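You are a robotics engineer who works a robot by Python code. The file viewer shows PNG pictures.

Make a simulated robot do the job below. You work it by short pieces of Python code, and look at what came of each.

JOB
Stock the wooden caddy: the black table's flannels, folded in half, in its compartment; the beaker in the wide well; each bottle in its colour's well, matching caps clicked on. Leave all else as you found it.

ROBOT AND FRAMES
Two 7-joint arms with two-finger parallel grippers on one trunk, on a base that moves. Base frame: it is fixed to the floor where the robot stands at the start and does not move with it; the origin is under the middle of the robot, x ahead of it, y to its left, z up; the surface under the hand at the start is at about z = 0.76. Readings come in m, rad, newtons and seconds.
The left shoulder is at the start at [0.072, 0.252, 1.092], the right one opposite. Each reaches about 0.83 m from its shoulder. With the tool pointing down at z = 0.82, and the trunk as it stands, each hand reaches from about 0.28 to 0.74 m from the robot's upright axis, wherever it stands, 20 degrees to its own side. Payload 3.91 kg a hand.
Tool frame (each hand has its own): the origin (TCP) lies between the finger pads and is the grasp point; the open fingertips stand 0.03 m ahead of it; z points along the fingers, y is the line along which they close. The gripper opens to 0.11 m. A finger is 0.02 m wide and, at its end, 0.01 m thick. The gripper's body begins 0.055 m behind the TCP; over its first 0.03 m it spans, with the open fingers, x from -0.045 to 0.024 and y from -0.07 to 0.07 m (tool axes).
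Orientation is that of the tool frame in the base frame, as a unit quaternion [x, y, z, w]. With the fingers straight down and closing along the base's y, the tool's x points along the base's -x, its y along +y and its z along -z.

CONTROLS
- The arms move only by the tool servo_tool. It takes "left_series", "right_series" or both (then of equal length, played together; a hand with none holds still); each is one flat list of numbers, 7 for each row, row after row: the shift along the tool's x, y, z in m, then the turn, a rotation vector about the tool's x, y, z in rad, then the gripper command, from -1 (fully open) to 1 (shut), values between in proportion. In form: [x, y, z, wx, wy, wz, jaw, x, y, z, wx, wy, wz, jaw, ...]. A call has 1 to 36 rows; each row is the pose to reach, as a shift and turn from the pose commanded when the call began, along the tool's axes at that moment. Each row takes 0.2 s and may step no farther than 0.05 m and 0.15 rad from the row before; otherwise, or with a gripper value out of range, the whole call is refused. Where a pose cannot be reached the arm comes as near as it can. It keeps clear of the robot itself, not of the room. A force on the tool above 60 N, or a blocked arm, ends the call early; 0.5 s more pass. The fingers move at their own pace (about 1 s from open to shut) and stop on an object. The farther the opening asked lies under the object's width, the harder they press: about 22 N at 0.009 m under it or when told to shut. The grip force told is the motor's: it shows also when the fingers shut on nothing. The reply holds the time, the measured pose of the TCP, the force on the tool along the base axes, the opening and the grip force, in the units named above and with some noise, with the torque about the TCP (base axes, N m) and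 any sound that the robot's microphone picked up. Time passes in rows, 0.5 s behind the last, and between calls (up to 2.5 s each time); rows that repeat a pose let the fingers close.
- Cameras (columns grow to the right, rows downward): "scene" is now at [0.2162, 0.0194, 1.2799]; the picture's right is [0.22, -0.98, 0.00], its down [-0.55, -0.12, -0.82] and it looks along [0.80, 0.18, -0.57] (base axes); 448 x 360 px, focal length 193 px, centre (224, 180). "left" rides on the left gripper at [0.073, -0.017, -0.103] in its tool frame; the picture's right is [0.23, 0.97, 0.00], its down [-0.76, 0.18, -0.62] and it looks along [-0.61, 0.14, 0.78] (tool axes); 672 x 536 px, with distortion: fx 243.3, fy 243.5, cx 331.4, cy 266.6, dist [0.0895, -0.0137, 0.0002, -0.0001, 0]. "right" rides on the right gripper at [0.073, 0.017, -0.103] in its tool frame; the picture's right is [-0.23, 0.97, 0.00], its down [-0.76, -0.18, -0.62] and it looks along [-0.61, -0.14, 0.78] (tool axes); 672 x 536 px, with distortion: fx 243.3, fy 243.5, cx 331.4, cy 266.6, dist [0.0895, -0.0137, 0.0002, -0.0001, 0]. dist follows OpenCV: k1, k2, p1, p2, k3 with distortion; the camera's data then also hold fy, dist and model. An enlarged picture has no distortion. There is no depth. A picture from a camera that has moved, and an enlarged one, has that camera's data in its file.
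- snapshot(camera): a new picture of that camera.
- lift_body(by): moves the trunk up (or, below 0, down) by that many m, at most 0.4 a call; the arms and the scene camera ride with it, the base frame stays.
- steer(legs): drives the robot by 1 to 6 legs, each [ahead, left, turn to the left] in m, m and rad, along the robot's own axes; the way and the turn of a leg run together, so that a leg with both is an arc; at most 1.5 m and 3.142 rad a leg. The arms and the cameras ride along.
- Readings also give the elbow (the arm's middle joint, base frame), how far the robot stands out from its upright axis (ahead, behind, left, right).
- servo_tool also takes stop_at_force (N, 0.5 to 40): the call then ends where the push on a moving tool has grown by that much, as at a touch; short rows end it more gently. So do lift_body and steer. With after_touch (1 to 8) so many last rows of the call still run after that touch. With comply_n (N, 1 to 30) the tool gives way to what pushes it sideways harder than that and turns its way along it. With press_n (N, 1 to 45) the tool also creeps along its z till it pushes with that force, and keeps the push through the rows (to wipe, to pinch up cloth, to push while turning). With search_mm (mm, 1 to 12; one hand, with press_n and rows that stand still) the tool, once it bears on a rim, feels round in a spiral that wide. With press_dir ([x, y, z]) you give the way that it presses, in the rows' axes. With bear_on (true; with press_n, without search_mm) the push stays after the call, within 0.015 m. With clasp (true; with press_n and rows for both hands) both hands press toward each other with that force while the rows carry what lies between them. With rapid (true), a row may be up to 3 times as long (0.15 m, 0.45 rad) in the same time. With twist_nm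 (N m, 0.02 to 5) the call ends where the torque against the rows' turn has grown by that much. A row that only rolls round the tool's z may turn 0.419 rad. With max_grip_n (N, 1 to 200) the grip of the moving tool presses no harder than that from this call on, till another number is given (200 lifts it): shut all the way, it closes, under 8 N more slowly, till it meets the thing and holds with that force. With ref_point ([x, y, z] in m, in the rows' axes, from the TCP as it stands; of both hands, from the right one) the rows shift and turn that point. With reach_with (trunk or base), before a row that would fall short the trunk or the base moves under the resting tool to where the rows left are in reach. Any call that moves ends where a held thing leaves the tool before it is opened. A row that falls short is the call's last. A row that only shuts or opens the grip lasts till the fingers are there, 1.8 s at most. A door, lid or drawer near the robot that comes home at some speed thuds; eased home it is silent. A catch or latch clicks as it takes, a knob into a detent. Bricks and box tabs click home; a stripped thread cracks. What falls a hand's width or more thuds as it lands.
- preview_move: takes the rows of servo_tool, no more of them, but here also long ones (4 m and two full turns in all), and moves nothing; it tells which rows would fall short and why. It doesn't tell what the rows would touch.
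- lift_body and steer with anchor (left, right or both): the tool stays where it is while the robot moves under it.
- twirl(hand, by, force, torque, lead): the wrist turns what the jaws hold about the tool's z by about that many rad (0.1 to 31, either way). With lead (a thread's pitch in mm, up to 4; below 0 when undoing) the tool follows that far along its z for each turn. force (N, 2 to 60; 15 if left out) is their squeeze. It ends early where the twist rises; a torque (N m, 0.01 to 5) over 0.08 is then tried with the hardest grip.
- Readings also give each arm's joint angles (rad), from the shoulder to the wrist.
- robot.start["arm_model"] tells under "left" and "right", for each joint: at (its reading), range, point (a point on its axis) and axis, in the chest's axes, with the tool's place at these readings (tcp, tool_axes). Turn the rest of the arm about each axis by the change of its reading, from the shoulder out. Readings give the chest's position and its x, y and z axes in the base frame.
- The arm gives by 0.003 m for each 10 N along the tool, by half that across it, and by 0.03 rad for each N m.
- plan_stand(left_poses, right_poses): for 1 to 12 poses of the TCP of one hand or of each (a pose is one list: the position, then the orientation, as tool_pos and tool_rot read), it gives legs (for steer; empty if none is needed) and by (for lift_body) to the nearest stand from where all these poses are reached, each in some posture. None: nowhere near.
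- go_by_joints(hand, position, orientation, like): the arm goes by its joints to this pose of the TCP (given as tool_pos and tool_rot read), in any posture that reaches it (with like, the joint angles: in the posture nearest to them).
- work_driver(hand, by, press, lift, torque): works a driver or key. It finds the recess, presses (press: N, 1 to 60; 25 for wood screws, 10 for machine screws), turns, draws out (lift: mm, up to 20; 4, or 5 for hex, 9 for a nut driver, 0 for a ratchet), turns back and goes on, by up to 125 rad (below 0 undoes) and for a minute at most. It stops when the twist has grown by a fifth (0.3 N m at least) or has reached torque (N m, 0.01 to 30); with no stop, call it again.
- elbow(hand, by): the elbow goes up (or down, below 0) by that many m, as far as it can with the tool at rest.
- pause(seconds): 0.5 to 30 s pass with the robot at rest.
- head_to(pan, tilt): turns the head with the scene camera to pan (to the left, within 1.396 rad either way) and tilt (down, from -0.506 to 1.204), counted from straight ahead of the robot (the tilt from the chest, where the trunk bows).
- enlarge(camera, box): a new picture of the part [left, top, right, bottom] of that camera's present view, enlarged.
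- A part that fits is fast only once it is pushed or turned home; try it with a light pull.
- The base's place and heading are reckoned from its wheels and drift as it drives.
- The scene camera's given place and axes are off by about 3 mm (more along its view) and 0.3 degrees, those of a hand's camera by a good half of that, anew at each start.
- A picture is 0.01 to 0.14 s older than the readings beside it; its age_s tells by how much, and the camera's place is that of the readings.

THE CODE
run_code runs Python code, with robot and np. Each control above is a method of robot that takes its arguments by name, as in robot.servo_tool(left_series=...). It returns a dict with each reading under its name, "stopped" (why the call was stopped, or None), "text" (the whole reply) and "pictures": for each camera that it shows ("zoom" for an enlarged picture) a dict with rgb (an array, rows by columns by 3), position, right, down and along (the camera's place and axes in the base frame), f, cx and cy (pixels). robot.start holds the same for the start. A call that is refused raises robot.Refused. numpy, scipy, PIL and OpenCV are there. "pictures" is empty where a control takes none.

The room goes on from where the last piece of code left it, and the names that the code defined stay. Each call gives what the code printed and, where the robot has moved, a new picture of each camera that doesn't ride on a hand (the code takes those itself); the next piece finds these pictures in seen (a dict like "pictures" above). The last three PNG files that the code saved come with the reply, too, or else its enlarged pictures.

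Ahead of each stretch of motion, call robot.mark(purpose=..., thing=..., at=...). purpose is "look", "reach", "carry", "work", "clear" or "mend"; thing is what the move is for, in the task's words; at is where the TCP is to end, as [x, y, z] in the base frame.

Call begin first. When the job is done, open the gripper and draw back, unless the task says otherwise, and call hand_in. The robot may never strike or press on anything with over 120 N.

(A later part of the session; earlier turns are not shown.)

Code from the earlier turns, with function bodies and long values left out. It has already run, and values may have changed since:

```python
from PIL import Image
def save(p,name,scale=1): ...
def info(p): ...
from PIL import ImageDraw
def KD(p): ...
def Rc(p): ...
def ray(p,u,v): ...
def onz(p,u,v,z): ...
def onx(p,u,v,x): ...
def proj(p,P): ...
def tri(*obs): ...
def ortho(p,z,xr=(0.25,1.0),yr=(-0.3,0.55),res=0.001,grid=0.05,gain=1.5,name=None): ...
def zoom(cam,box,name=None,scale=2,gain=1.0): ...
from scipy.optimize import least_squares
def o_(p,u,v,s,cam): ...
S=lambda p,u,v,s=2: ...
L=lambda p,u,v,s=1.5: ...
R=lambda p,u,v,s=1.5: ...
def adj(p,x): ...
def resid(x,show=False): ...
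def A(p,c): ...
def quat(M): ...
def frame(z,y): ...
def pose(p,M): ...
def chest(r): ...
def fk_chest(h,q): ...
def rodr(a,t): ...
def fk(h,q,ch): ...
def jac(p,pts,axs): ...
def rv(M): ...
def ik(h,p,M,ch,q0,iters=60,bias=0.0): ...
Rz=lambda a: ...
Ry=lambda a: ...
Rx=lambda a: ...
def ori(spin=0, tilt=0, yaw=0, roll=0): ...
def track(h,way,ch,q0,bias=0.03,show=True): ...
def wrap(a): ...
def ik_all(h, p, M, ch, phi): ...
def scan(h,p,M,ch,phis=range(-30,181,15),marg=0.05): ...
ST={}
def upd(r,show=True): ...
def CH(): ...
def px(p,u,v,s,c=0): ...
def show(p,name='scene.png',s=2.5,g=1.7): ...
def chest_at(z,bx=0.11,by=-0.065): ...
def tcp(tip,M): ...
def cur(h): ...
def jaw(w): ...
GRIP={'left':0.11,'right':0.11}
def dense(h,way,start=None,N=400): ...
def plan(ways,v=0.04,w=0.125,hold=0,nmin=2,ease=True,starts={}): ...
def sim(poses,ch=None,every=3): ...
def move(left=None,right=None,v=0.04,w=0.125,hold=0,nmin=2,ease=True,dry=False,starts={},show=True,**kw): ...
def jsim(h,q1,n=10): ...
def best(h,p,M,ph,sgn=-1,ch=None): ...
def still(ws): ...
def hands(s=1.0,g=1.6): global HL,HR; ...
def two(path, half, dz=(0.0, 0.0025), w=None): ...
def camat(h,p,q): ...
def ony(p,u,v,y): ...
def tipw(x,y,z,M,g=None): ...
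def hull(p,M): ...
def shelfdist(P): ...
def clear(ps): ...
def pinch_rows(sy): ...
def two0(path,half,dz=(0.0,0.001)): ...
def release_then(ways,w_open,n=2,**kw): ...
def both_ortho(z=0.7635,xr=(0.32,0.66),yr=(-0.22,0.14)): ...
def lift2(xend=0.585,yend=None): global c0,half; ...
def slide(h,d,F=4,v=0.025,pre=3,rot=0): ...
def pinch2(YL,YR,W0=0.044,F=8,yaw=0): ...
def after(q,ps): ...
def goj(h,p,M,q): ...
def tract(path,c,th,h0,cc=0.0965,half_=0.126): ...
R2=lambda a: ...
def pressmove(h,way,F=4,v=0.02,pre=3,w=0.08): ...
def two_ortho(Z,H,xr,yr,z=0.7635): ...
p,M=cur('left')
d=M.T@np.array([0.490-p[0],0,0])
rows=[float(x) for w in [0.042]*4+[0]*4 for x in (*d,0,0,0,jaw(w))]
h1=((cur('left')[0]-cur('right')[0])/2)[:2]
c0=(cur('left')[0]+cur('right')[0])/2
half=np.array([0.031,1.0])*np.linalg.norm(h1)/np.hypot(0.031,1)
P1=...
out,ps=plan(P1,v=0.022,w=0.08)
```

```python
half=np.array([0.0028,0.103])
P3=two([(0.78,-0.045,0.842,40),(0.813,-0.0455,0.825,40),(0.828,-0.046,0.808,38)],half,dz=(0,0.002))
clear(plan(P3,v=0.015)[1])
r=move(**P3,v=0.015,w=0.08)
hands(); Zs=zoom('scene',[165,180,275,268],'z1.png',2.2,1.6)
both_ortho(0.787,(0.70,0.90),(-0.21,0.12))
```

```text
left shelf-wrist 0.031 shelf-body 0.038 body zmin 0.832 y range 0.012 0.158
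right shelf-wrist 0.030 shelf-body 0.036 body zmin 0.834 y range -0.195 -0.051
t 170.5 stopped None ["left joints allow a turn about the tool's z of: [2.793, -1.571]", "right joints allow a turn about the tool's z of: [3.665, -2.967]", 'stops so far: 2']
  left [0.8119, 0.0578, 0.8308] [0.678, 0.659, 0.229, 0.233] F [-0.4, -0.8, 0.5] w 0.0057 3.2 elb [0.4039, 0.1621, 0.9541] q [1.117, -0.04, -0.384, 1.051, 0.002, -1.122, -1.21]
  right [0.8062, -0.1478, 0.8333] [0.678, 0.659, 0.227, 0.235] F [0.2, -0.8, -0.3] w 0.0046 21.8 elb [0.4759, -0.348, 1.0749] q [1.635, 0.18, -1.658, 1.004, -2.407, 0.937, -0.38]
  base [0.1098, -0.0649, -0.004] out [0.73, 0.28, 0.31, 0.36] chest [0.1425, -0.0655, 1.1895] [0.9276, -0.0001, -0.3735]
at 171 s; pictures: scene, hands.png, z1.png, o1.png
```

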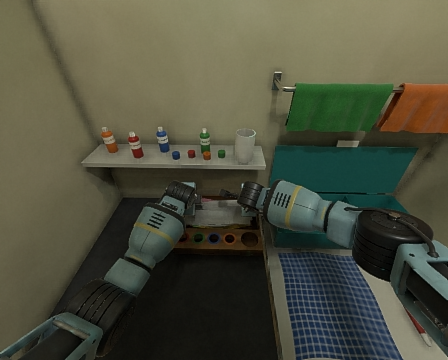

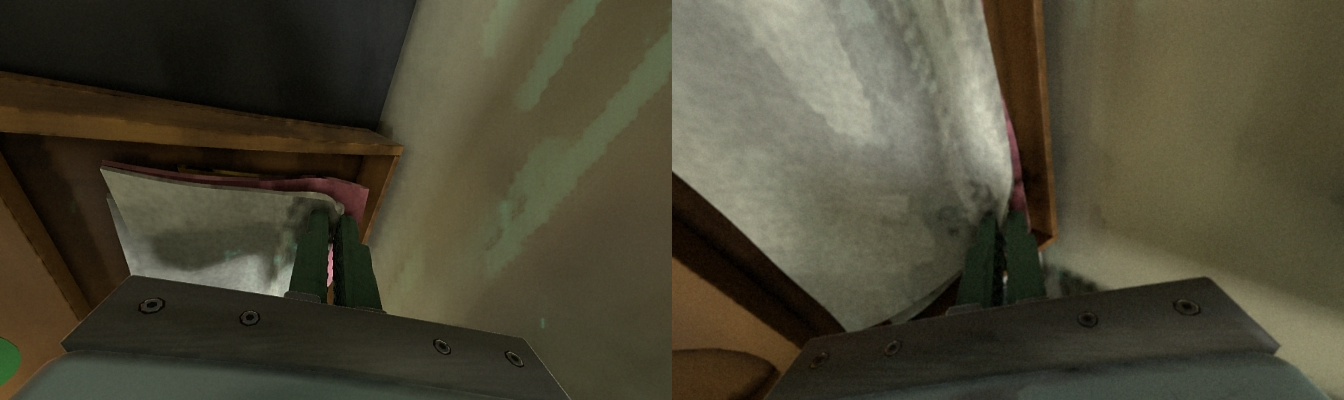

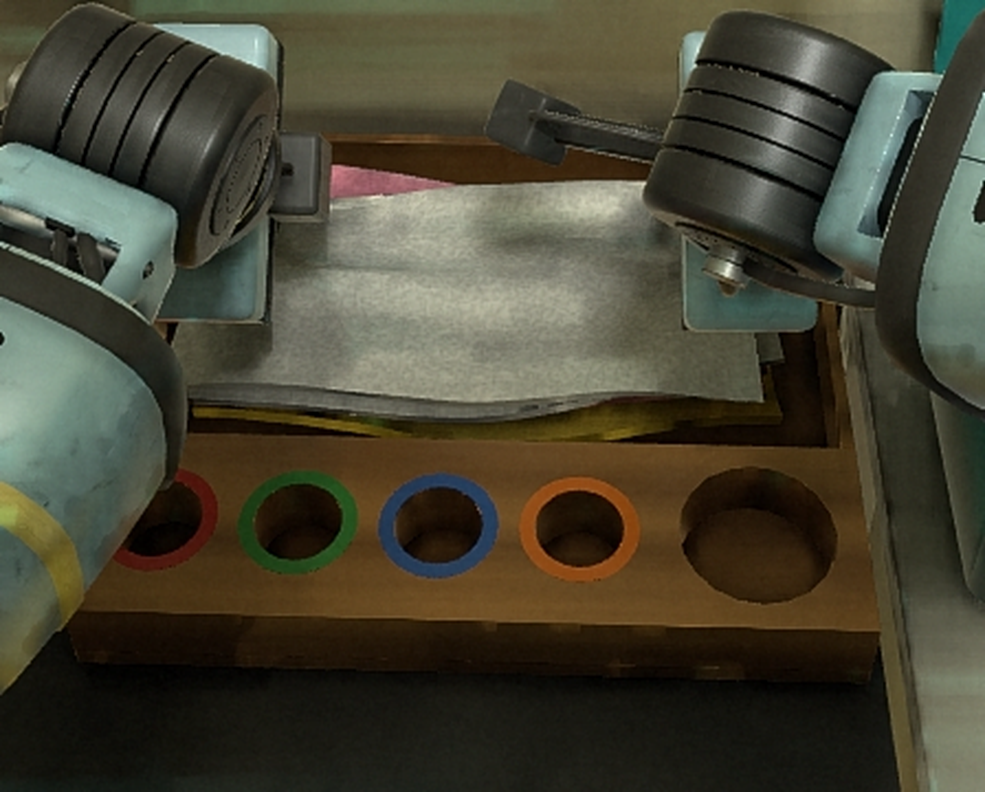

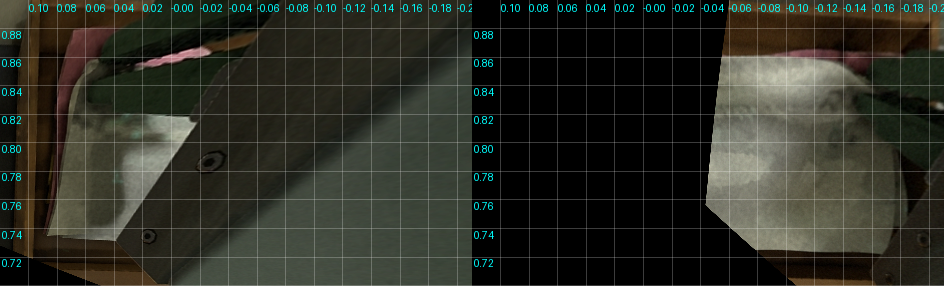

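```python
print('right corners',onz(*px(Zs,764,401,2.2),0.787),onz(*px(Zs,785,361,2.2),0.784))
robot.mark(purpose='clear',thing="grey flannel",at=[0.66,0.13,0.90])
P4=two([(0.827,-0.046,0.810,38,0.02),(0.812,-0.046,0.829,38,0.026),(0.76,-0.046,0.862,37,0.035),(0.70,-0.046,0.862,28,0.044)],half,dz=(0,0.002))
P4['left'][-1]=tipw(0.69,0.125,0.875,ori(-80,38),0.05); P4['right'][-1]=tipw(0.68,-0.19,0.89,ori(-80,40),0.06)
r=release_then(P4,0.018,n=2,v=0.022,w=0.08)
hands(); Zs=zoom('scene',[170,180,270,260],'z1.png',2.2,1.6); 
a=zoom('left',[270,130,470,290],'z2.png',1.4,1.7)
```

```text
right corners [ 0.7365 -0.1608  0.787 ] [ 0.7599 -0.1725  0.784 ]
t 173.8 stopped None ["left joints allow a turn about the tool's z of: [3.491, -0.873]", "right joints allow a turn about the tool's z of: [3.665, -3.491]", 'stops so far: 2']
  left [0.6722, 0.1261, 0.8991] [0.62, 0.716, 0.201, 0.251] F [0.2, -0.7, 0.3] w 0.0504 0.1 elb [0.31, 0.2141, 0.8839] q [0.757, 0.105, -0.257, 1.904, 0.051, -1.6, -1.143]
  right [0.661, -0.1903, 0.913] [0.615, 0.711, 0.216, 0.265] F [0.5, -0.9, -0.3] w 0.059 0.1 elb [0.45, -0.4752, 1.1221] q [1.765, 0.579, -1.724, 1.913, -2.522, 1.318, -0.187]
  base [0.1098, -0.0649, -0.004] out [0.61, 0.28, 0.34, 0.48] chest [0.1425, -0.0656, 1.1896] [0.9277, -0.0001, -0.3733]
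at 174 s; pictures: scene, hands.png, z1.png, z2.png
```

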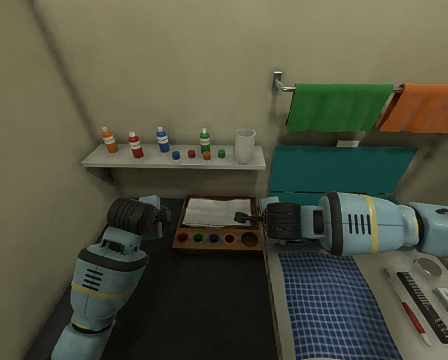

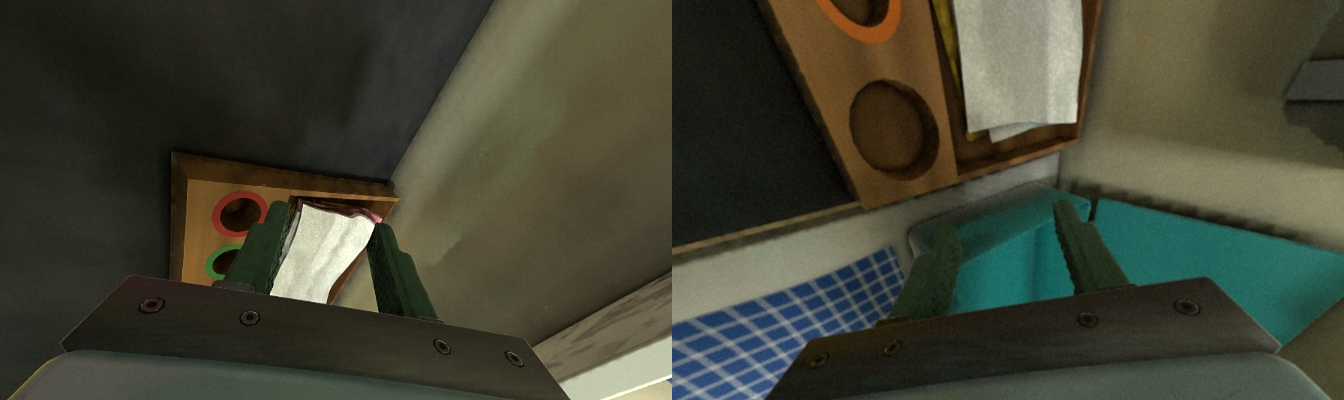

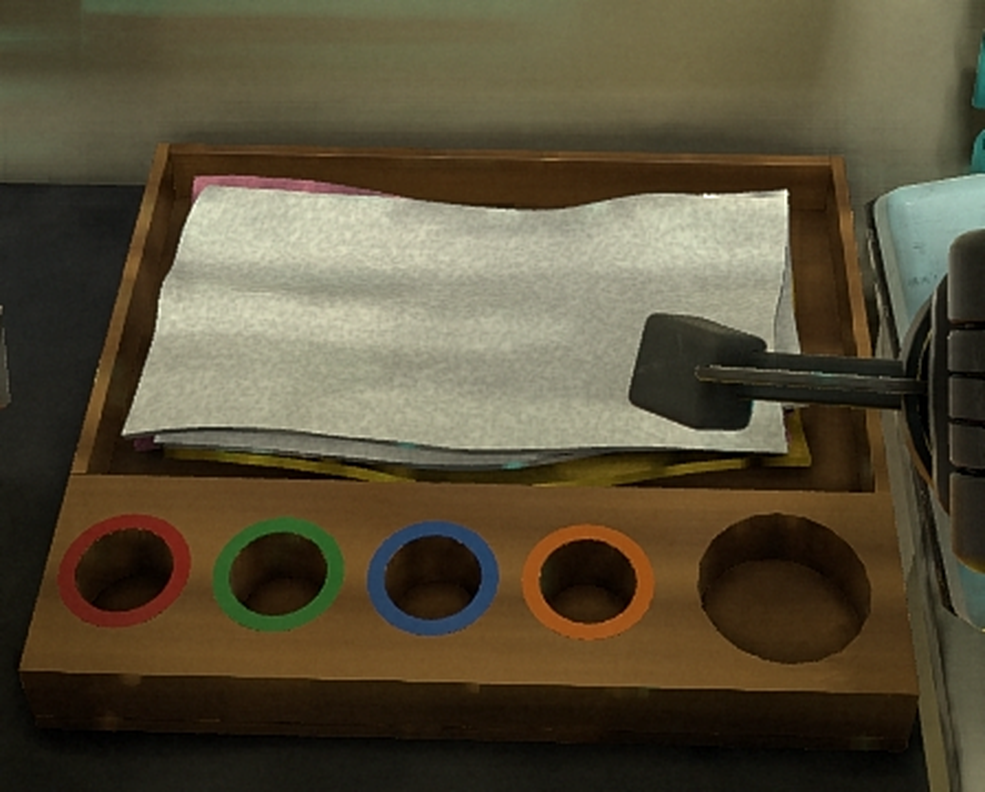

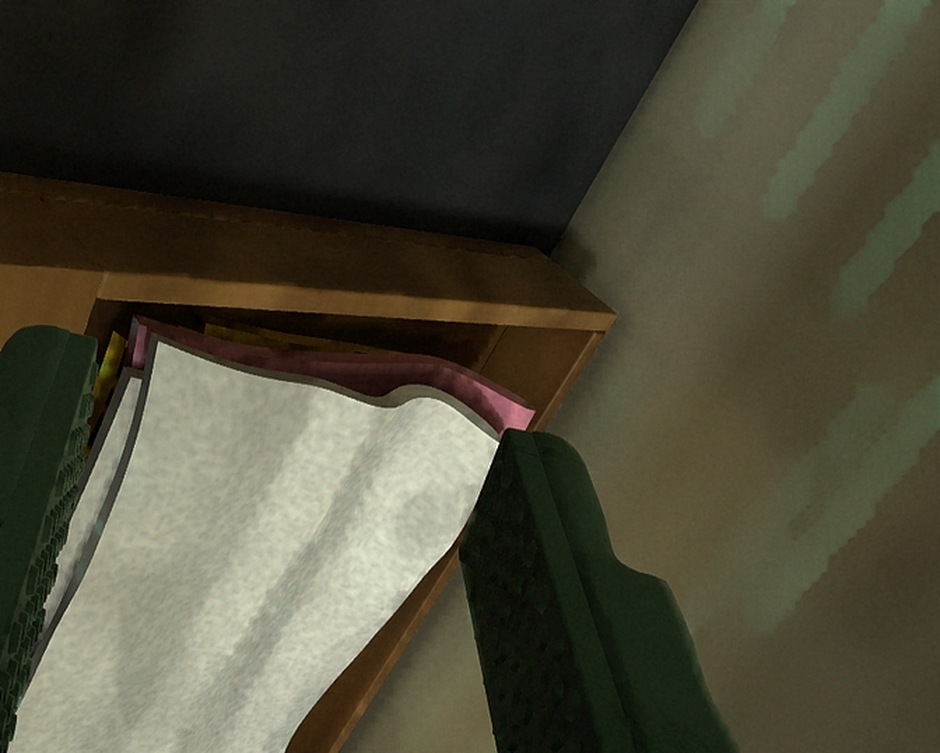

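```python
print('grey fold left',tri(px(Zs,205,186,2.2),(a,502/1.4,438/1.4)),'pink fold left',tri(px(Zs,196,177,2.2),(a,535/1.4,410/1.4)))
ZW=Zs
ZB1=zoom('scene',[195,115,270,175],'z1.png',2.4,1.6); ZB2=zoom('scene',[92,115,167,175],'z2.png',2.4,1.6); ZB3=zoom('scene',[150,115,225,175],'z3.png',2.4,1.6)
```

```text
grey fold left (array([0.8448, 0.0714, 0.8122]), array([0.0026, 0.0026])) pink fold left (array([0.8559, 0.0776, 0.8085]), array([0.001, 0.001]))
at 174 s; pictures: z1.png, z2.png, z3.png
```

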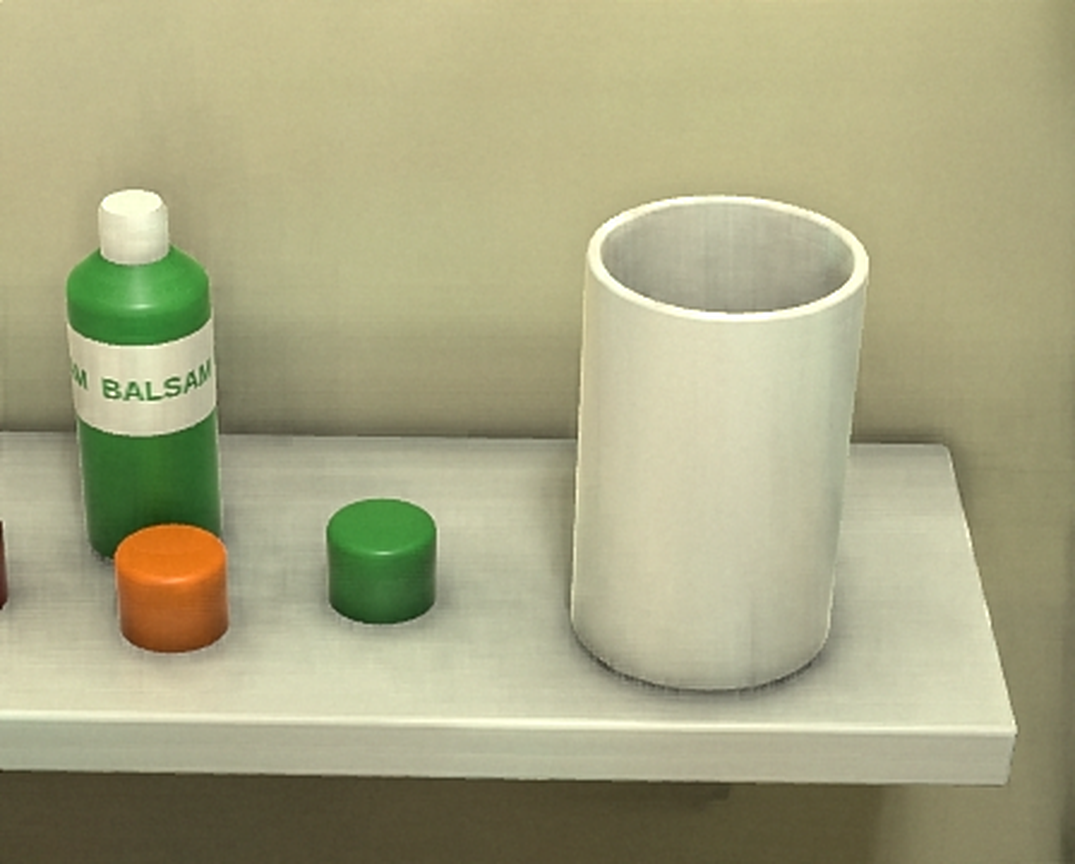

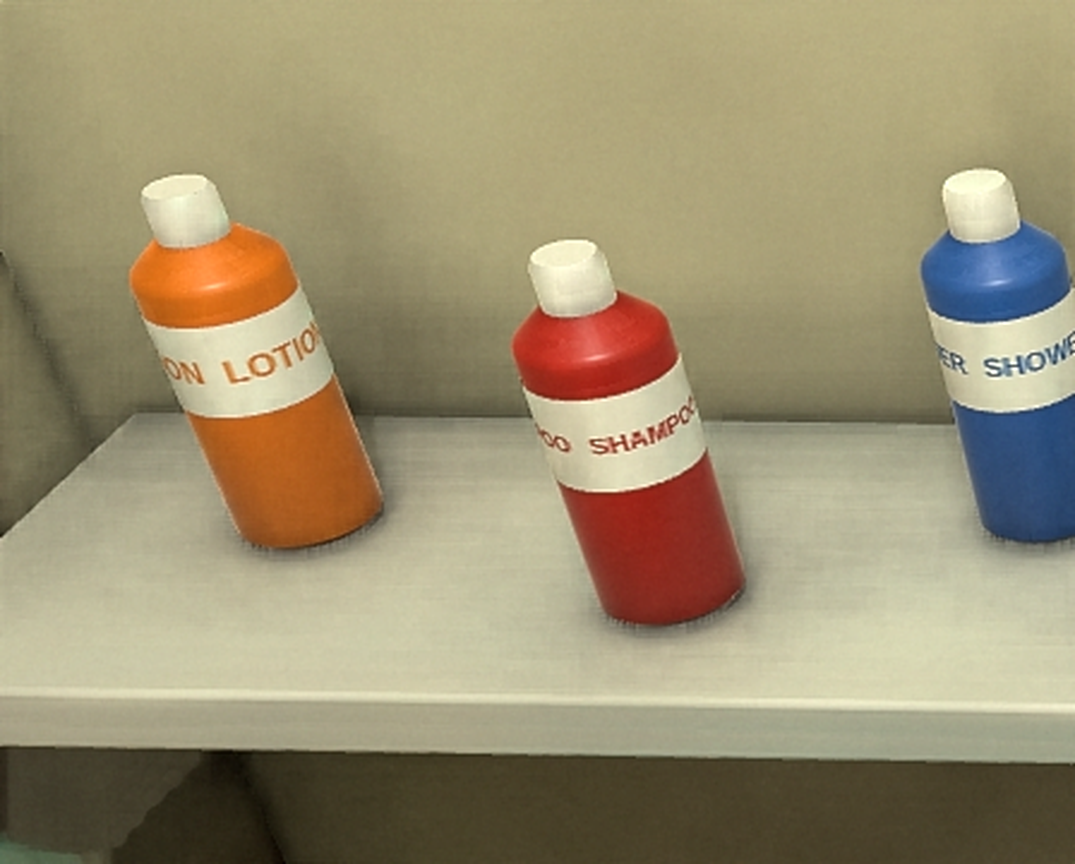

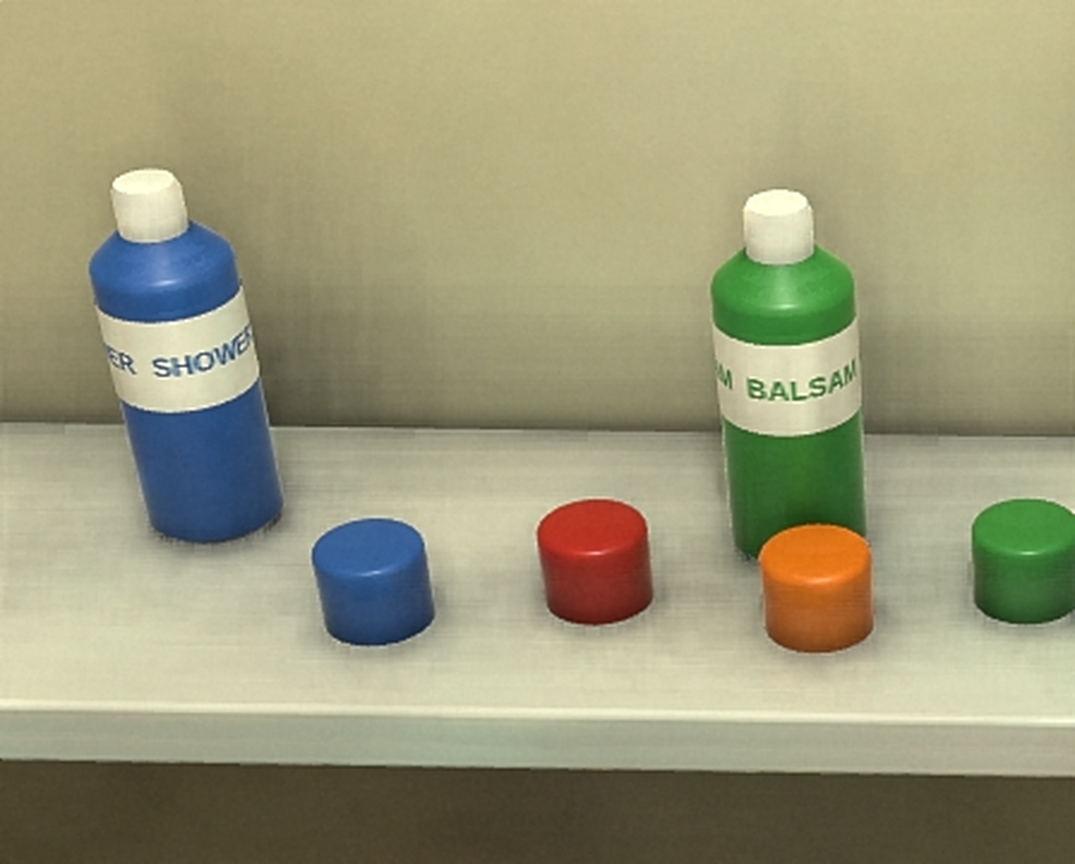

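```python
def circ(P,pts,z):
    Q=np.array([onz(P,u,v,z)[:2] for u,v in pts]); s=least_squares(lambda x:np.linalg.norm(Q-x[:2],axis=1)-x[2],[*Q.mean(0),0.02]); return s.x
def sc(pts,s): return [((u+0.5)/s-0.5,(v+0.5)/s-0.5) for u,v in pts]
def cylfit(P,s,top,bot,sides,z0,r_top=None):
    top=sc(top,s);bot=sc(bot,s);sides=sc(sides,s)
    def f(x):
        c=x[:2];r=x[2];h=x[3]; e=[]
        e+=[np.linalg.norm(onz(P,u,v,z0+h)[:2]-c)-(r if r_top is None else x[4]) for u,v in top]
        e+=[np.linalg.norm(onz(P,u,v,z0)[:2]-c)-r for u,v in bot]
        for u,v in sides:
            o,d=ray(P,u,v); n=np.array([-d[1],d[0]]);n/=np.linalg.norm(n); e.append(abs(n@(c-o[:2]))-r)
        return np.array(e)*1000
    c=onz(P,*np.mean(bot,0),z0)[:2]+[0.012,0]
    best_=min((least_squares(f,[*c,0.015,h]+([] if r_top is None else [r_top]),x_scale=0.001) for h in (0.02,0.085)),key=lambda s:s.cost)
    return best_.x,np.round(best_.fun,1)
P1_,P2_,P3_=A(ZB1,0),A(ZB2,0),A(ZB3,0); zs=1.0295
OB={}
OB['beaker']=cylfit(P1_,2.4,[(587,258),(869,262),(724,195),(728,322),(630,211),(825,214)],[(702,689),(620,672),(785,676)],[(578,440),(848,450)],zs)
OB['capg']=cylfit(P1_,2.4,[(382,499),(345,508),(420,510)],[(383,623),(347,614),(418,615)],[(327,560),(437,560)],zs)
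OB['capo']=cylfit(P1_,2.4,[(172,524),(135,533),(210,535)],[(175,652),(138,642),(210,643)],[(118,590),(229,590)],zs)
OB['capr']=cylfit(P3_,2.4,[(593,499),(555,509),(632,511)],[(598,623),(562,614),(636,613)],[(541,560),(651,560)],zs)
OB['capb']=cylfit(P3_,2.4,[(370,518),(330,529),(410,530)],[(378,645),(341,636),(416,635)],[(316,580),(431,580)],zs)
OB['blue']=cylfit(P3_,2.4,[(147,169),(112,183),(180,181),(146,196)],[(215,541),(170,535),(262,531)],[(115,380),(254,350),(140,480),(277,470)],zs,0.006)
OB['red']=cylfit(P2_,2.4,[(566,239),(530,255),(600,250),(563,267)],[(668,626),(625,621),(720,610)],[(560,487),(707,450),(590,575),(735,545)],zs,0.006)
OB['orange']=cylfit(P2_,2.4,[(182,174),(142,191),(212,183),(175,199)],[(300,546),(262,545),(355,532)],[(188,412),(334,378),(222,490),(368,468)],zs,0.006)
for k,v in OB.items(): print(k,*v)
print('green top',onz(P3_,*sc([(778,202)],2.4)[0],zs+OB['blue'][0][3]),'neck width',[np.round(onx(P3_,*sc([p],2.4)[0],0.857),4) for p in((744,225),(813,225),(713,290),(855,290),(780,264))])
PW=A(ZW,0)
print('wide',circ(PW,sc([(699,585),(871,590),(778,513),(790,663),(722,535),(845,537),(728,642),(850,643)],2.2),0.7954))
print('red',circ(PW,sc([(75,575),(172,567),(130,529),(118,613)],2.2),0.7954),'green',circ(PW,sc([(229,577),(327,572),(281,532),(274,617)],2.2),0.7954))
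print('blue',circ(PW,sc([(384,578),(482,578),(434,535),(432,621)],2.2),0.7954),'orange',circ(PW,sc([(539,581),(637,582),(587,539),(589,625)],2.2),0.7954))
```

```text
beaker [ 0.8157 -0.1282  0.0293  0.088 ] [-0.2 -0.3  0.3  0.5 -0.6  0.7 -0.2  0.4 -0.1  0.1 -0.5]
capg [ 0.8261 -0.0559  0.0123  0.0172] [ 0.5 -0.1 -0.6  0.3 -0.5  0.1  0.2  0.2]
capo [ 0.8143 -0.0092  0.0121  0.0179] [ 0.4  0.1 -0.8  0.4 -0.7  0.1  0.2  0.3]
capr [0.8259 0.0422 0.0119 0.0179] [ 0.4  0.2 -1.1  0.2 -0.7  0.3  0.2  0.6]
capb [0.8169 0.0909 0.0119 0.0185] [ 0.3  0.3 -1.2  0.1 -1.   0.5  0.4  0.6]
blue [0.8648 0.1389 0.0157 0.0827 0.0074] [-0.  -0.   0.2 -0.1 -0.4 -0.8  1.   0.5 -0.1  0.3 -0.5]
red [0.8287 0.2168 0.0157 0.0833 0.0071] [ 0.  -0.1  0.2 -0.1  0.2 -0.8  0.3  0.2 -0.   0.4 -0.3]
orange [0.8628 0.3153 0.0155 0.083  0.007 ] [ 0.  -0.2  0.3 -0.1 -0.4 -0.2  0.6  0.3 -0.1  0.3 -0.4]
green top [ 0.854  -0.002   1.1122] neck width [array([0.857 , 0.0062, 1.1055]), array([ 0.857 , -0.0091,  1.1054]), array([0.857 , 0.0143, 1.0899]), array([ 0.857 , -0.0176,  1.0899]), array([ 0.857 , -0.0011,  1.0962])]
wide [ 0.6681 -0.1509  0.0299]
red [0.6749 0.0801 0.0169] green [0.6734 0.0259 0.0171]
blue [ 0.6719 -0.0284  0.0172] orange [ 0.6701 -0.0824  0.0171]
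at 174 s; pictures: none, as the robot has not moved
```

```python
M45=ori(0,45)
BK=np.array([0.8145,-0.128,1.0295+0.066])
wr=[([0.655,-0.18,0.98],ori(-60,43),0.07),([0.675,-0.15,1.09],ori(-20,45),0.085),([0.715,-0.128,1.15],M45,0.09),(BK-0.065*M45[:,2],M45,0.09)]
ps=move(right=wr,v=0.04,dry=True); clear(ps)
q=np.array(ST['right_joint angles'])
for p,M,_ in ps['right']: q,e,pts=ik('right',p,M,CH(),q)
track('right',[(BK,M45),(BK+[0,0,0.02],M45),([0.70,-0.14,1.11],M45),([0.668,-0.151,0.95],M45),([0.668,-0.151,0.835],M45)],CH(),q,bias=0);
```

```text
sim right rows 15 err 0.000 q [ 2.29  0.29 -1.78  1.44 -1.99  1.23 -1.84] elbow end [ 0.4719 -0.3848  1.2844] ymax -0.385 zmin 1.131
every row is in reach
right shelf-wrist 0.181 shelf-body 0.093 body zmin 0.919 y range -0.252 -0.054
right [ 0.8145 -0.128   1.0955] err 0.000 [ 2.19  0.22 -1.81  1.24 -2.02  1.11 -1.92] elbow [ 0.48 -0.36  1.25] ymax -0.36
right [ 0.8145 -0.128   1.1155] err 0.000 [ 2.21  0.22 -1.79  1.22 -1.99  1.13 -1.95] elbow [ 0.48 -0.36  1.26] ymax -0.36
right [ 0.7  -0.14  1.11] err 0.000 [ 2.3   0.41 -1.81  1.79 -2.07  1.3  -1.62] elbow [ 0.46 -0.42  1.28] ymax -0.38
right [ 0.668 -0.151  0.95 ] err 0.000 [ 2.05  0.41 -1.99  1.9  -2.44  1.25 -1.33] elbow [ 0.48 -0.43  1.2 ] ymax -0.43
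right [ 0.668 -0.151  0.835] err 0.000 [ 1.83  0.34 -2.09  1.73 -2.67  1.16 -1.22] elbow [ 0.48 -0.41  1.13] ymax -0.41
at 174 s; pictures: scene
```

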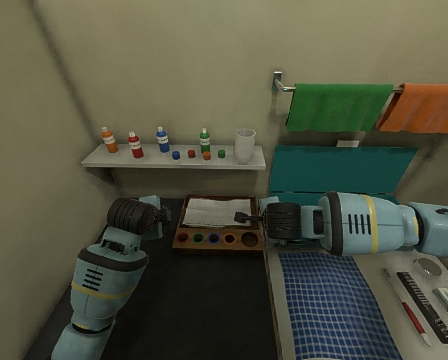

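```python
robot.mark(purpose='reach',thing="beaker",at=[float(x) for x in BK])
r=upd(robot.lift_body(by=0.05),False)
wr=[([0.66,-0.175,1.03],ori(-55,43),0.07),([0.68,-0.148,1.11],ori(-18,45),0.085),([0.72,-0.128,1.155],M45,0.09),(BK-0.07*M45[:,2],M45,0.09)]
out,ps=plan({'right':wr},v=0.04); sim(ps); clear(ps)
r=move(right=wr,v=0.04)
hands(); zb=zoom('right',[200,60,460,300],'z1.png',1.5,1.5)
```

```text
sim right rows 15 err 0.000 q [ 1.92  0.28 -1.64  1.36 -2.18  1.25 -1.9 ] elbow end [ 0.4598 -0.3793  1.2774] ymax -0.379 zmin 1.135
right shelf-wrist 0.191 shelf-body 0.096 body zmin 0.966 y range -0.250 -0.054
t 178.5 stopped None ["right joints allow a turn about the tool's z of: [5.411, -1.222]", 'stops so far: 2']
  left [0.6721, 0.1266, 0.9489] [0.619, 0.715, 0.204, 0.252] F [0.2, -0.6, 0.3] w 0.0504 0.0 elb [0.3161, 0.2791, 0.9741] q [0.745, 0.323, -0.49, 1.787, 0.232, -1.497, -0.894]
  right [0.7638, -0.1257, 1.1461] [0.015, 0.923, -0.008, 0.384] F [0.3, -1.1, -0.4] w 0.0899 0.1 elb [0.4591, -0.3789, 1.2779] q [1.92, 0.272, -1.635, 1.361, -2.183, 1.255, -1.901]
  base [0.1098, -0.0649, -0.004] out [0.68, 0.28, 0.42, 0.38] chest [0.1139, -0.0655, 1.2427] [0.975, -0.0001, -0.222]
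at 179 s; pictures: scene, hands.png, z1.png
```

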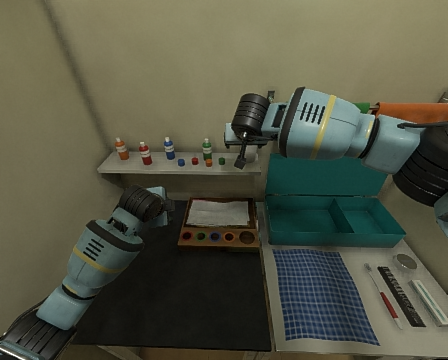

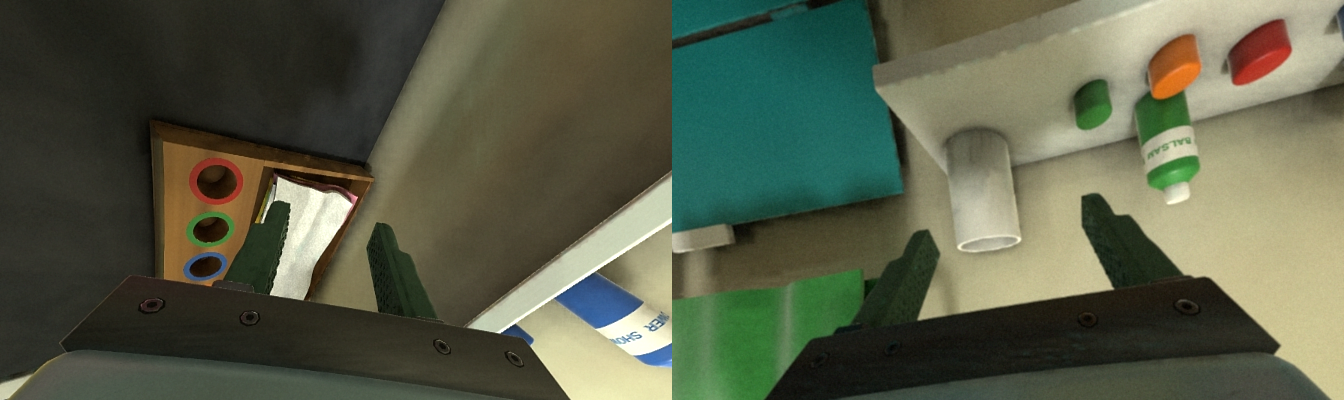

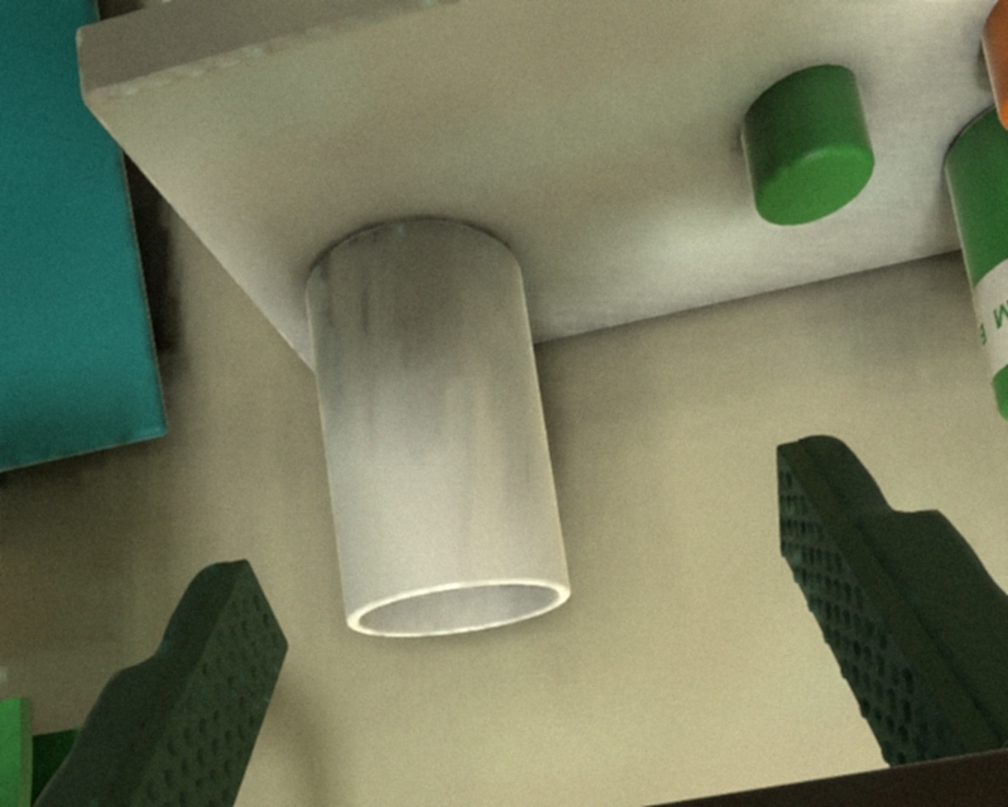

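```python
p,M=cur('right'); w=ST['right_width']
for sy in(-1,1):
    for sx in(1,-1): print(sx,sy,(proj(zb,p+M@np.array([sx*0.01,sy*w/2,0.03]))[0]+0.5)*1.5-0.5)
for z0 in (1.027,1.0295,1.032):
    print(z0,cylfit(zb,1.5,[(346,624),(571,592),(450,635),(462,581),(385,637),(530,579)],[(415,216),(345,236),(490,233)],[(318,400),(540,400),(337,550),(562,540)],z0))
print('shelf corner',onz(zb,83/1.5,97/1.5,1.0295),'scene',onz(P1_,1016/2.4,730/2.4,1.0295))
print('capg',cylfit(zb,1.5,[(790,225),(760,213),(872,175),(840,211)],[(830,65),(790,74),(757,102)],[(750,170),(864,115)],1.0295))
```

```text
1 -1 [247.1637 548.6765]
-1 -1 [290.9005 639.3641]
1 1 [767.6148 434.8571]
-1 1 [772.7707 542.5341]
1.027 (array([ 0.8565, -0.1528,  0.0296,  0.0914]), array([ 0.4, -0.3,  0.9,  1.2, -0.6, -0.9,  0.3, -0.4,  0.1, -0.6,  0.3,  0. , -0.3]))
1.0295 (array([ 0.8527, -0.1519,  0.0291,  0.0898]), array([ 0.4, -0.3,  0.8,  1.2, -0.6, -0.8,  0.3, -0.4,  0.1, -0.6,  0.3,  0. , -0.3]))
1.032 (array([ 0.8489, -0.1511,  0.0286,  0.0881]), array([ 0.4, -0.3,  0.8,  1.1, -0.6, -0.8,  0.3, -0.4,  0.1, -0.6,  0.3,  0. , -0.3]))
shelf corner [ 0.7698 -0.1886  1.0295] scene [ 0.7707 -0.1921  1.0295]
capg (array([ 0.8276, -0.0527,  0.0121,  0.0189]), array([-0.5,  0.1, -0.3,  0.5, -0. ,  0.3, -0.3,  0.3,  0. ]))
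at 179 s; pictures: none, as the robot has not moved
```

```python
Zc=zoom('scene',[190,115,280,187],'z1.png',2.4,1.6)
def draw(P,circles,name,s,g=1.6):
    im=Image.fromarray(np.clip(P['rgb']*g,0,255).astype(np.uint8)); im=im.resize((int(im.width*s),int(im.height*s)),Image.LANCZOS); d=ImageDraw.Draw(im)
    t=np.linspace(0,2*np.pi,48)
    for (x,y,z,r,col) in circles:
        uv=(proj(P,np.c_[x+r*np.cos(t),y+r*np.sin(t),np.full(48,z)])+0.5)*s-0.5
        for u,v in uv: d.ellipse([u-1,v-1,u+1,v+1],fill=col)
    im.save(name)
draw(A(Zc,0),[(0.8527,-0.154,1.0295,0.029,'red'),(0.8527,-0.154,1.1185,0.029,'red'),(0.8157,-0.128,1.0295,0.029,'cyan'),(0.8261,-0.0559,1.047,0.012,'cyan')],'z1.png',2.4)
hands()
```

```text
at 179 s; pictures: z1.png, hands.png
```

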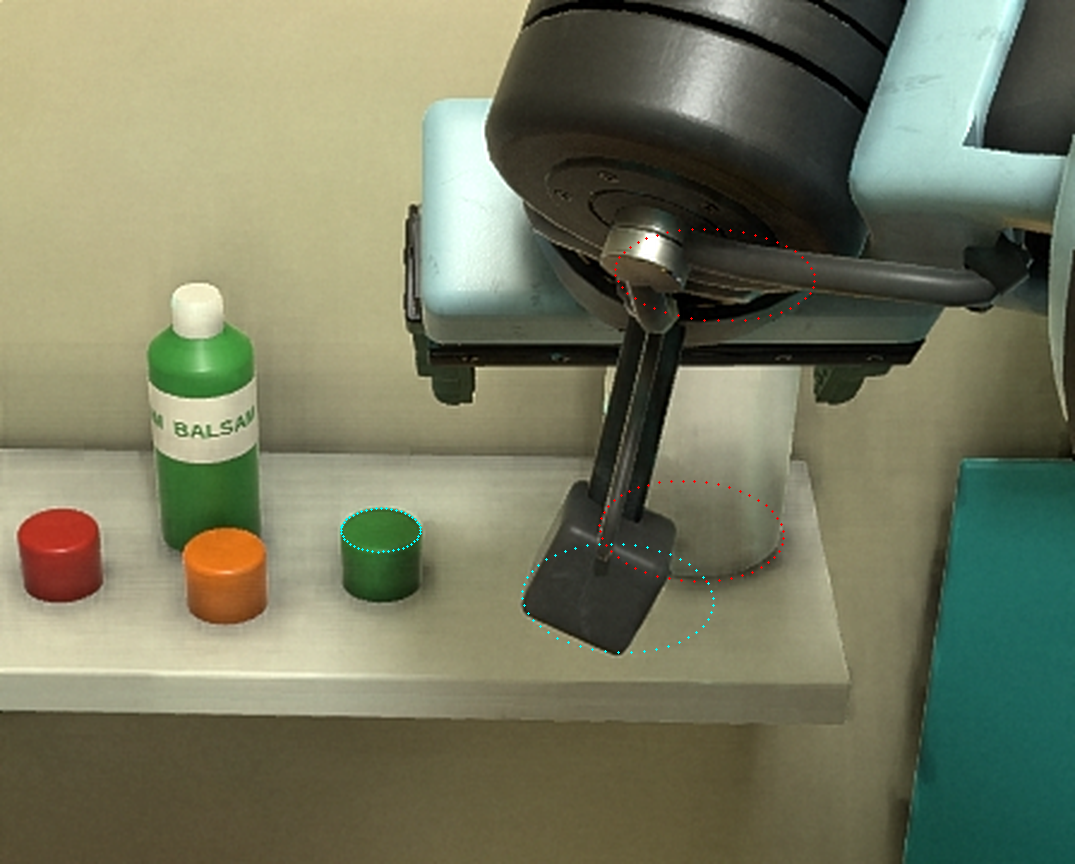

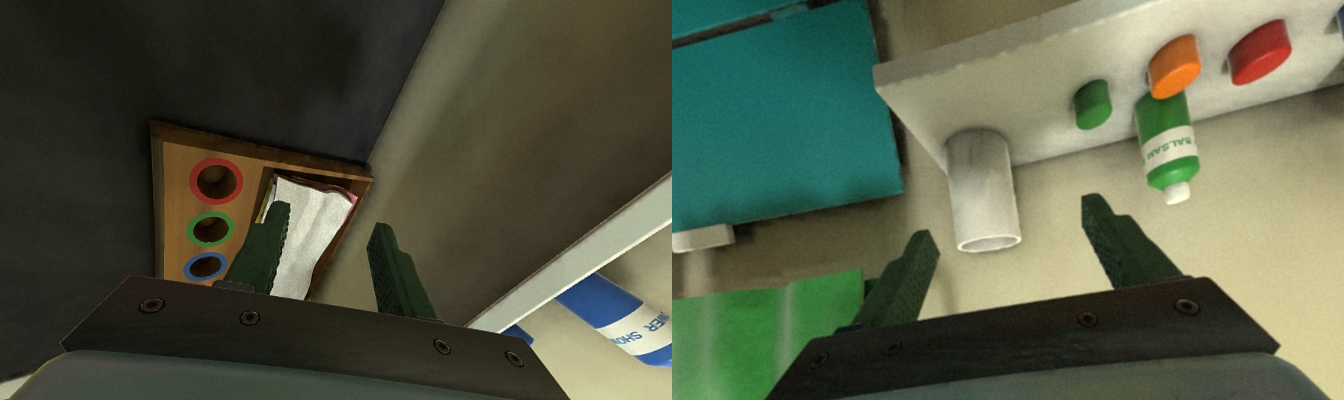

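```python
BK=np.array([0.852,-0.152,1.0955])
robot.mark(purpose='reach',thing="beaker",at=[float(x) for x in BK])
wr=[([0.80,-0.150,1.14],M45,0.085),([0.835,-0.1515,1.11],M45,0.082),(BK,M45,0.08)]
out,ps=plan({'right':wr},v=0.018); sim(ps)
r=move(right=wr,v=0.018)
hands(); zb=zoom('right',[190,90,490,350],'z1.png',1.5,1.5)
```

```text
sim right rows 8 err 0.000 q [ 1.81  0.12 -1.64  0.84 -2.13  1.   -2.19] elbow end [ 0.4673 -0.328   1.2404] ymax -0.328 zmin 1.240
t 180.5 stopped None ["right joints allow a turn about the tool's z of: [5.411, -0.873]", 'stops so far: 2']
  left [0.6722, 0.1267, 0.9489] [0.619, 0.715, 0.204, 0.252] F [0.1, -0.5, 0.3] w 0.0504 0.1 elb [0.3161, 0.2791, 0.9741] q [0.745, 0.323, -0.49, 1.787, 0.232, -1.497, -0.894]
  right [0.8528, -0.1525, 1.0955] [0.012, 0.924, -0.005, 0.382] F [0.6, -1.0, -0.3] w 0.0804 0.1 elb [0.4668, -0.328, 1.241] q [1.808, 0.12, -1.637, 0.836, -2.124, 0.991, -2.204]
  base [0.1098, -0.0649, -0.004] out [0.77, 0.28, 0.42, 0.33] chest [0.114, -0.0654, 1.2427] [0.975, -0.0001, -0.2221]
at 181 s; pictures: scene, hands.png, z1.png
```

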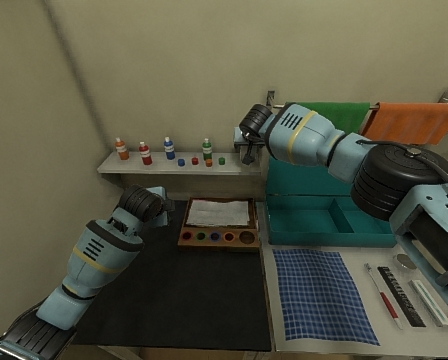

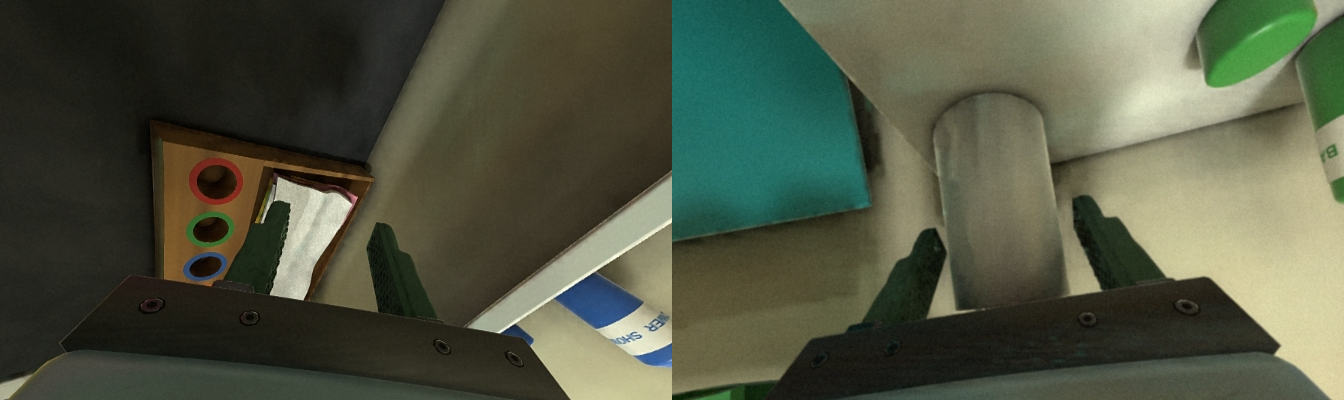

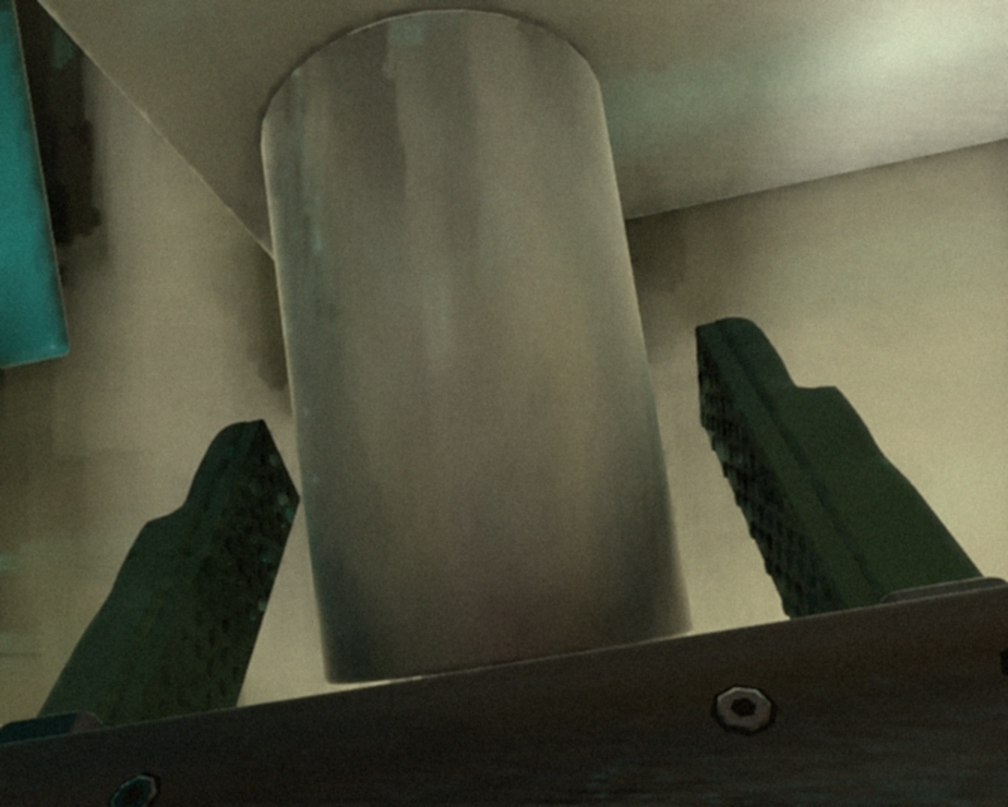

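```python
def sidefit(P,s,sides,r,c0):
    S_=sc(sides,s)
    def f(x):
        e=[]
        for u,v in S_:
            o,d=ray(P,u,v); n=np.array([-d[1],d[0]]);n/=np.linalg.norm(n); e.append(abs(n@(x-o[:2]))-r)
        return np.array(e)*1000
    s_=least_squares(f,c0,x_scale=0.001); return s_.x,np.round(s_.fun,2)
sd=[(266,200),(297,440),(322,640),(619,180),(655,400),(688,605)]
for rr in (0.028,0.0285,0.029): 
    c,e=sidefit(zb,1.5,sd,rr,BK[:2]); o,d=ray(zb,*sc([(440,11)],1.5)[0]); t=min(np.roots([d[:2]@d[:2],2*d[:2]@(o[:2]-c),(o[:2]-c)@(o[:2]-c)-rr*rr])); print(rr,c,e,'bottom z',(o+t*d)[2])
r=upd(robot.servo_tool(right_series=still([0.05,0.04,0.0,0.0]))); GRIP['right']=0
```

```text
0.028 [ 0.8494 -0.1504] [-0.4  -0.03  0.37  1.14 -0.04 -1.15] bottom z 1.0352317212395008
0.0285 [ 0.8515 -0.1507] [-0.4  -0.03  0.38  1.16 -0.04 -1.17] bottom z 1.0337590734049305
0.029 [ 0.8537 -0.151 ] [-0.41 -0.03  0.39  1.19 -0.04 -1.19] bottom z 1.0322864255691524
t 181.9 stopped None ["right joints allow a turn about the tool's z of: [5.411, -0.873]", 'stops so far: 2']
  left [0.6721, 0.1267, 0.9488] [0.619, 0.715, 0.204, 0.252] F [0.1, -0.4, 0.2] w 0.0504 0.0 elb [0.3161, 0.2791, 0.9741] q [0.745, 0.323, -0.49, 1.787, 0.232, -1.497, -0.894]
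  right [0.8526, -0.1521, 1.0956] [0.012, 0.924, -0.004, 0.382] F [0.4, -1.0, -0.4] w 0.0556 21.0 elb [0.4668, -0.328, 1.241] q [1.808, 0.12, -1.637, 0.838, -2.124, 0.99, -2.203]
  base [0.1098, -0.0649, -0.004] out [0.77, 0.28, 0.42, 0.33] chest [0.1139, -0.0655, 1.2427] [0.975, -0.0001, -0.2221]
at 182 s; pictures: scene
```

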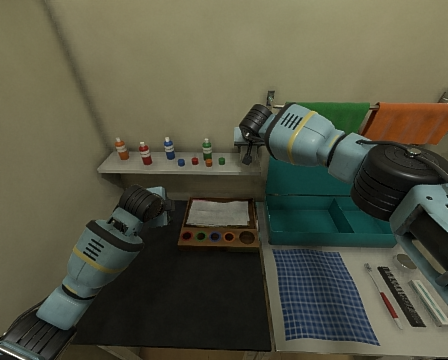

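```python
robot.mark(purpose='carry',thing="beaker",at=[0.668,-0.149,0.835])
wr=[([0.848,-0.152,1.113],M45),([0.79,-0.151,1.125],M45),([0.715,-0.150,1.10],M45),([0.675,-0.149,1.0],M45),([0.666,-0.149,0.92],M45),([0.666,-0.149,0.877],M45)]
out,ps=plan({'right':wr},v=0.032); sim(ps)
print('beaker-shelf',min(shelfdist(np.array([p+[0.029,0,dz] for dz in np.linspace(-0.066,0.022,6)])).min() for p,M,_ in ps['right'][2:]))
r=move(right=wr,v=0.032)
hands(); zb=zoom('right',[190,10,450,220],'z1.png',1.6,1.8)
```

```text
sim right rows 14 err 0.000 q [ 1.51  0.36 -1.9   1.6  -2.73  1.15 -1.41] elbow end [ 0.4392 -0.4097  1.1402] ymax -0.332 zmin 1.140
beaker-shelf 0.020215613739255407
t 185.2 stopped None ["right joints allow a turn about the tool's z of: [4.538, -2.094]", 'stops so far: 2']
  left [0.6722, 0.1267, 0.949] [0.619, 0.715, 0.204, 0.252] F [0.1, -0.6, 0.3] w 0.0504 0.1 elb [0.3161, 0.2791, 0.9741] q [0.745, 0.323, -0.49, 1.787, 0.232, -1.497, -0.894]
  right [0.6659, -0.1484, 0.8765] [0.015, 0.924, -0.005, 0.383] F [0.4, -0.9, -0.9] w 0.0556 22.1 elb [0.438, -0.4098, 1.1381] q [1.506, 0.365, -1.887, 1.595, -2.733, 1.15, -1.414]
  base [0.1098, -0.0649, -0.004] out [0.61, 0.28, 0.42, 0.42] chest [0.114, -0.0655, 1.2427] [0.975, -0.0001, -0.222]
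at 185 s; pictures: scene, hands.png, z1.png
```

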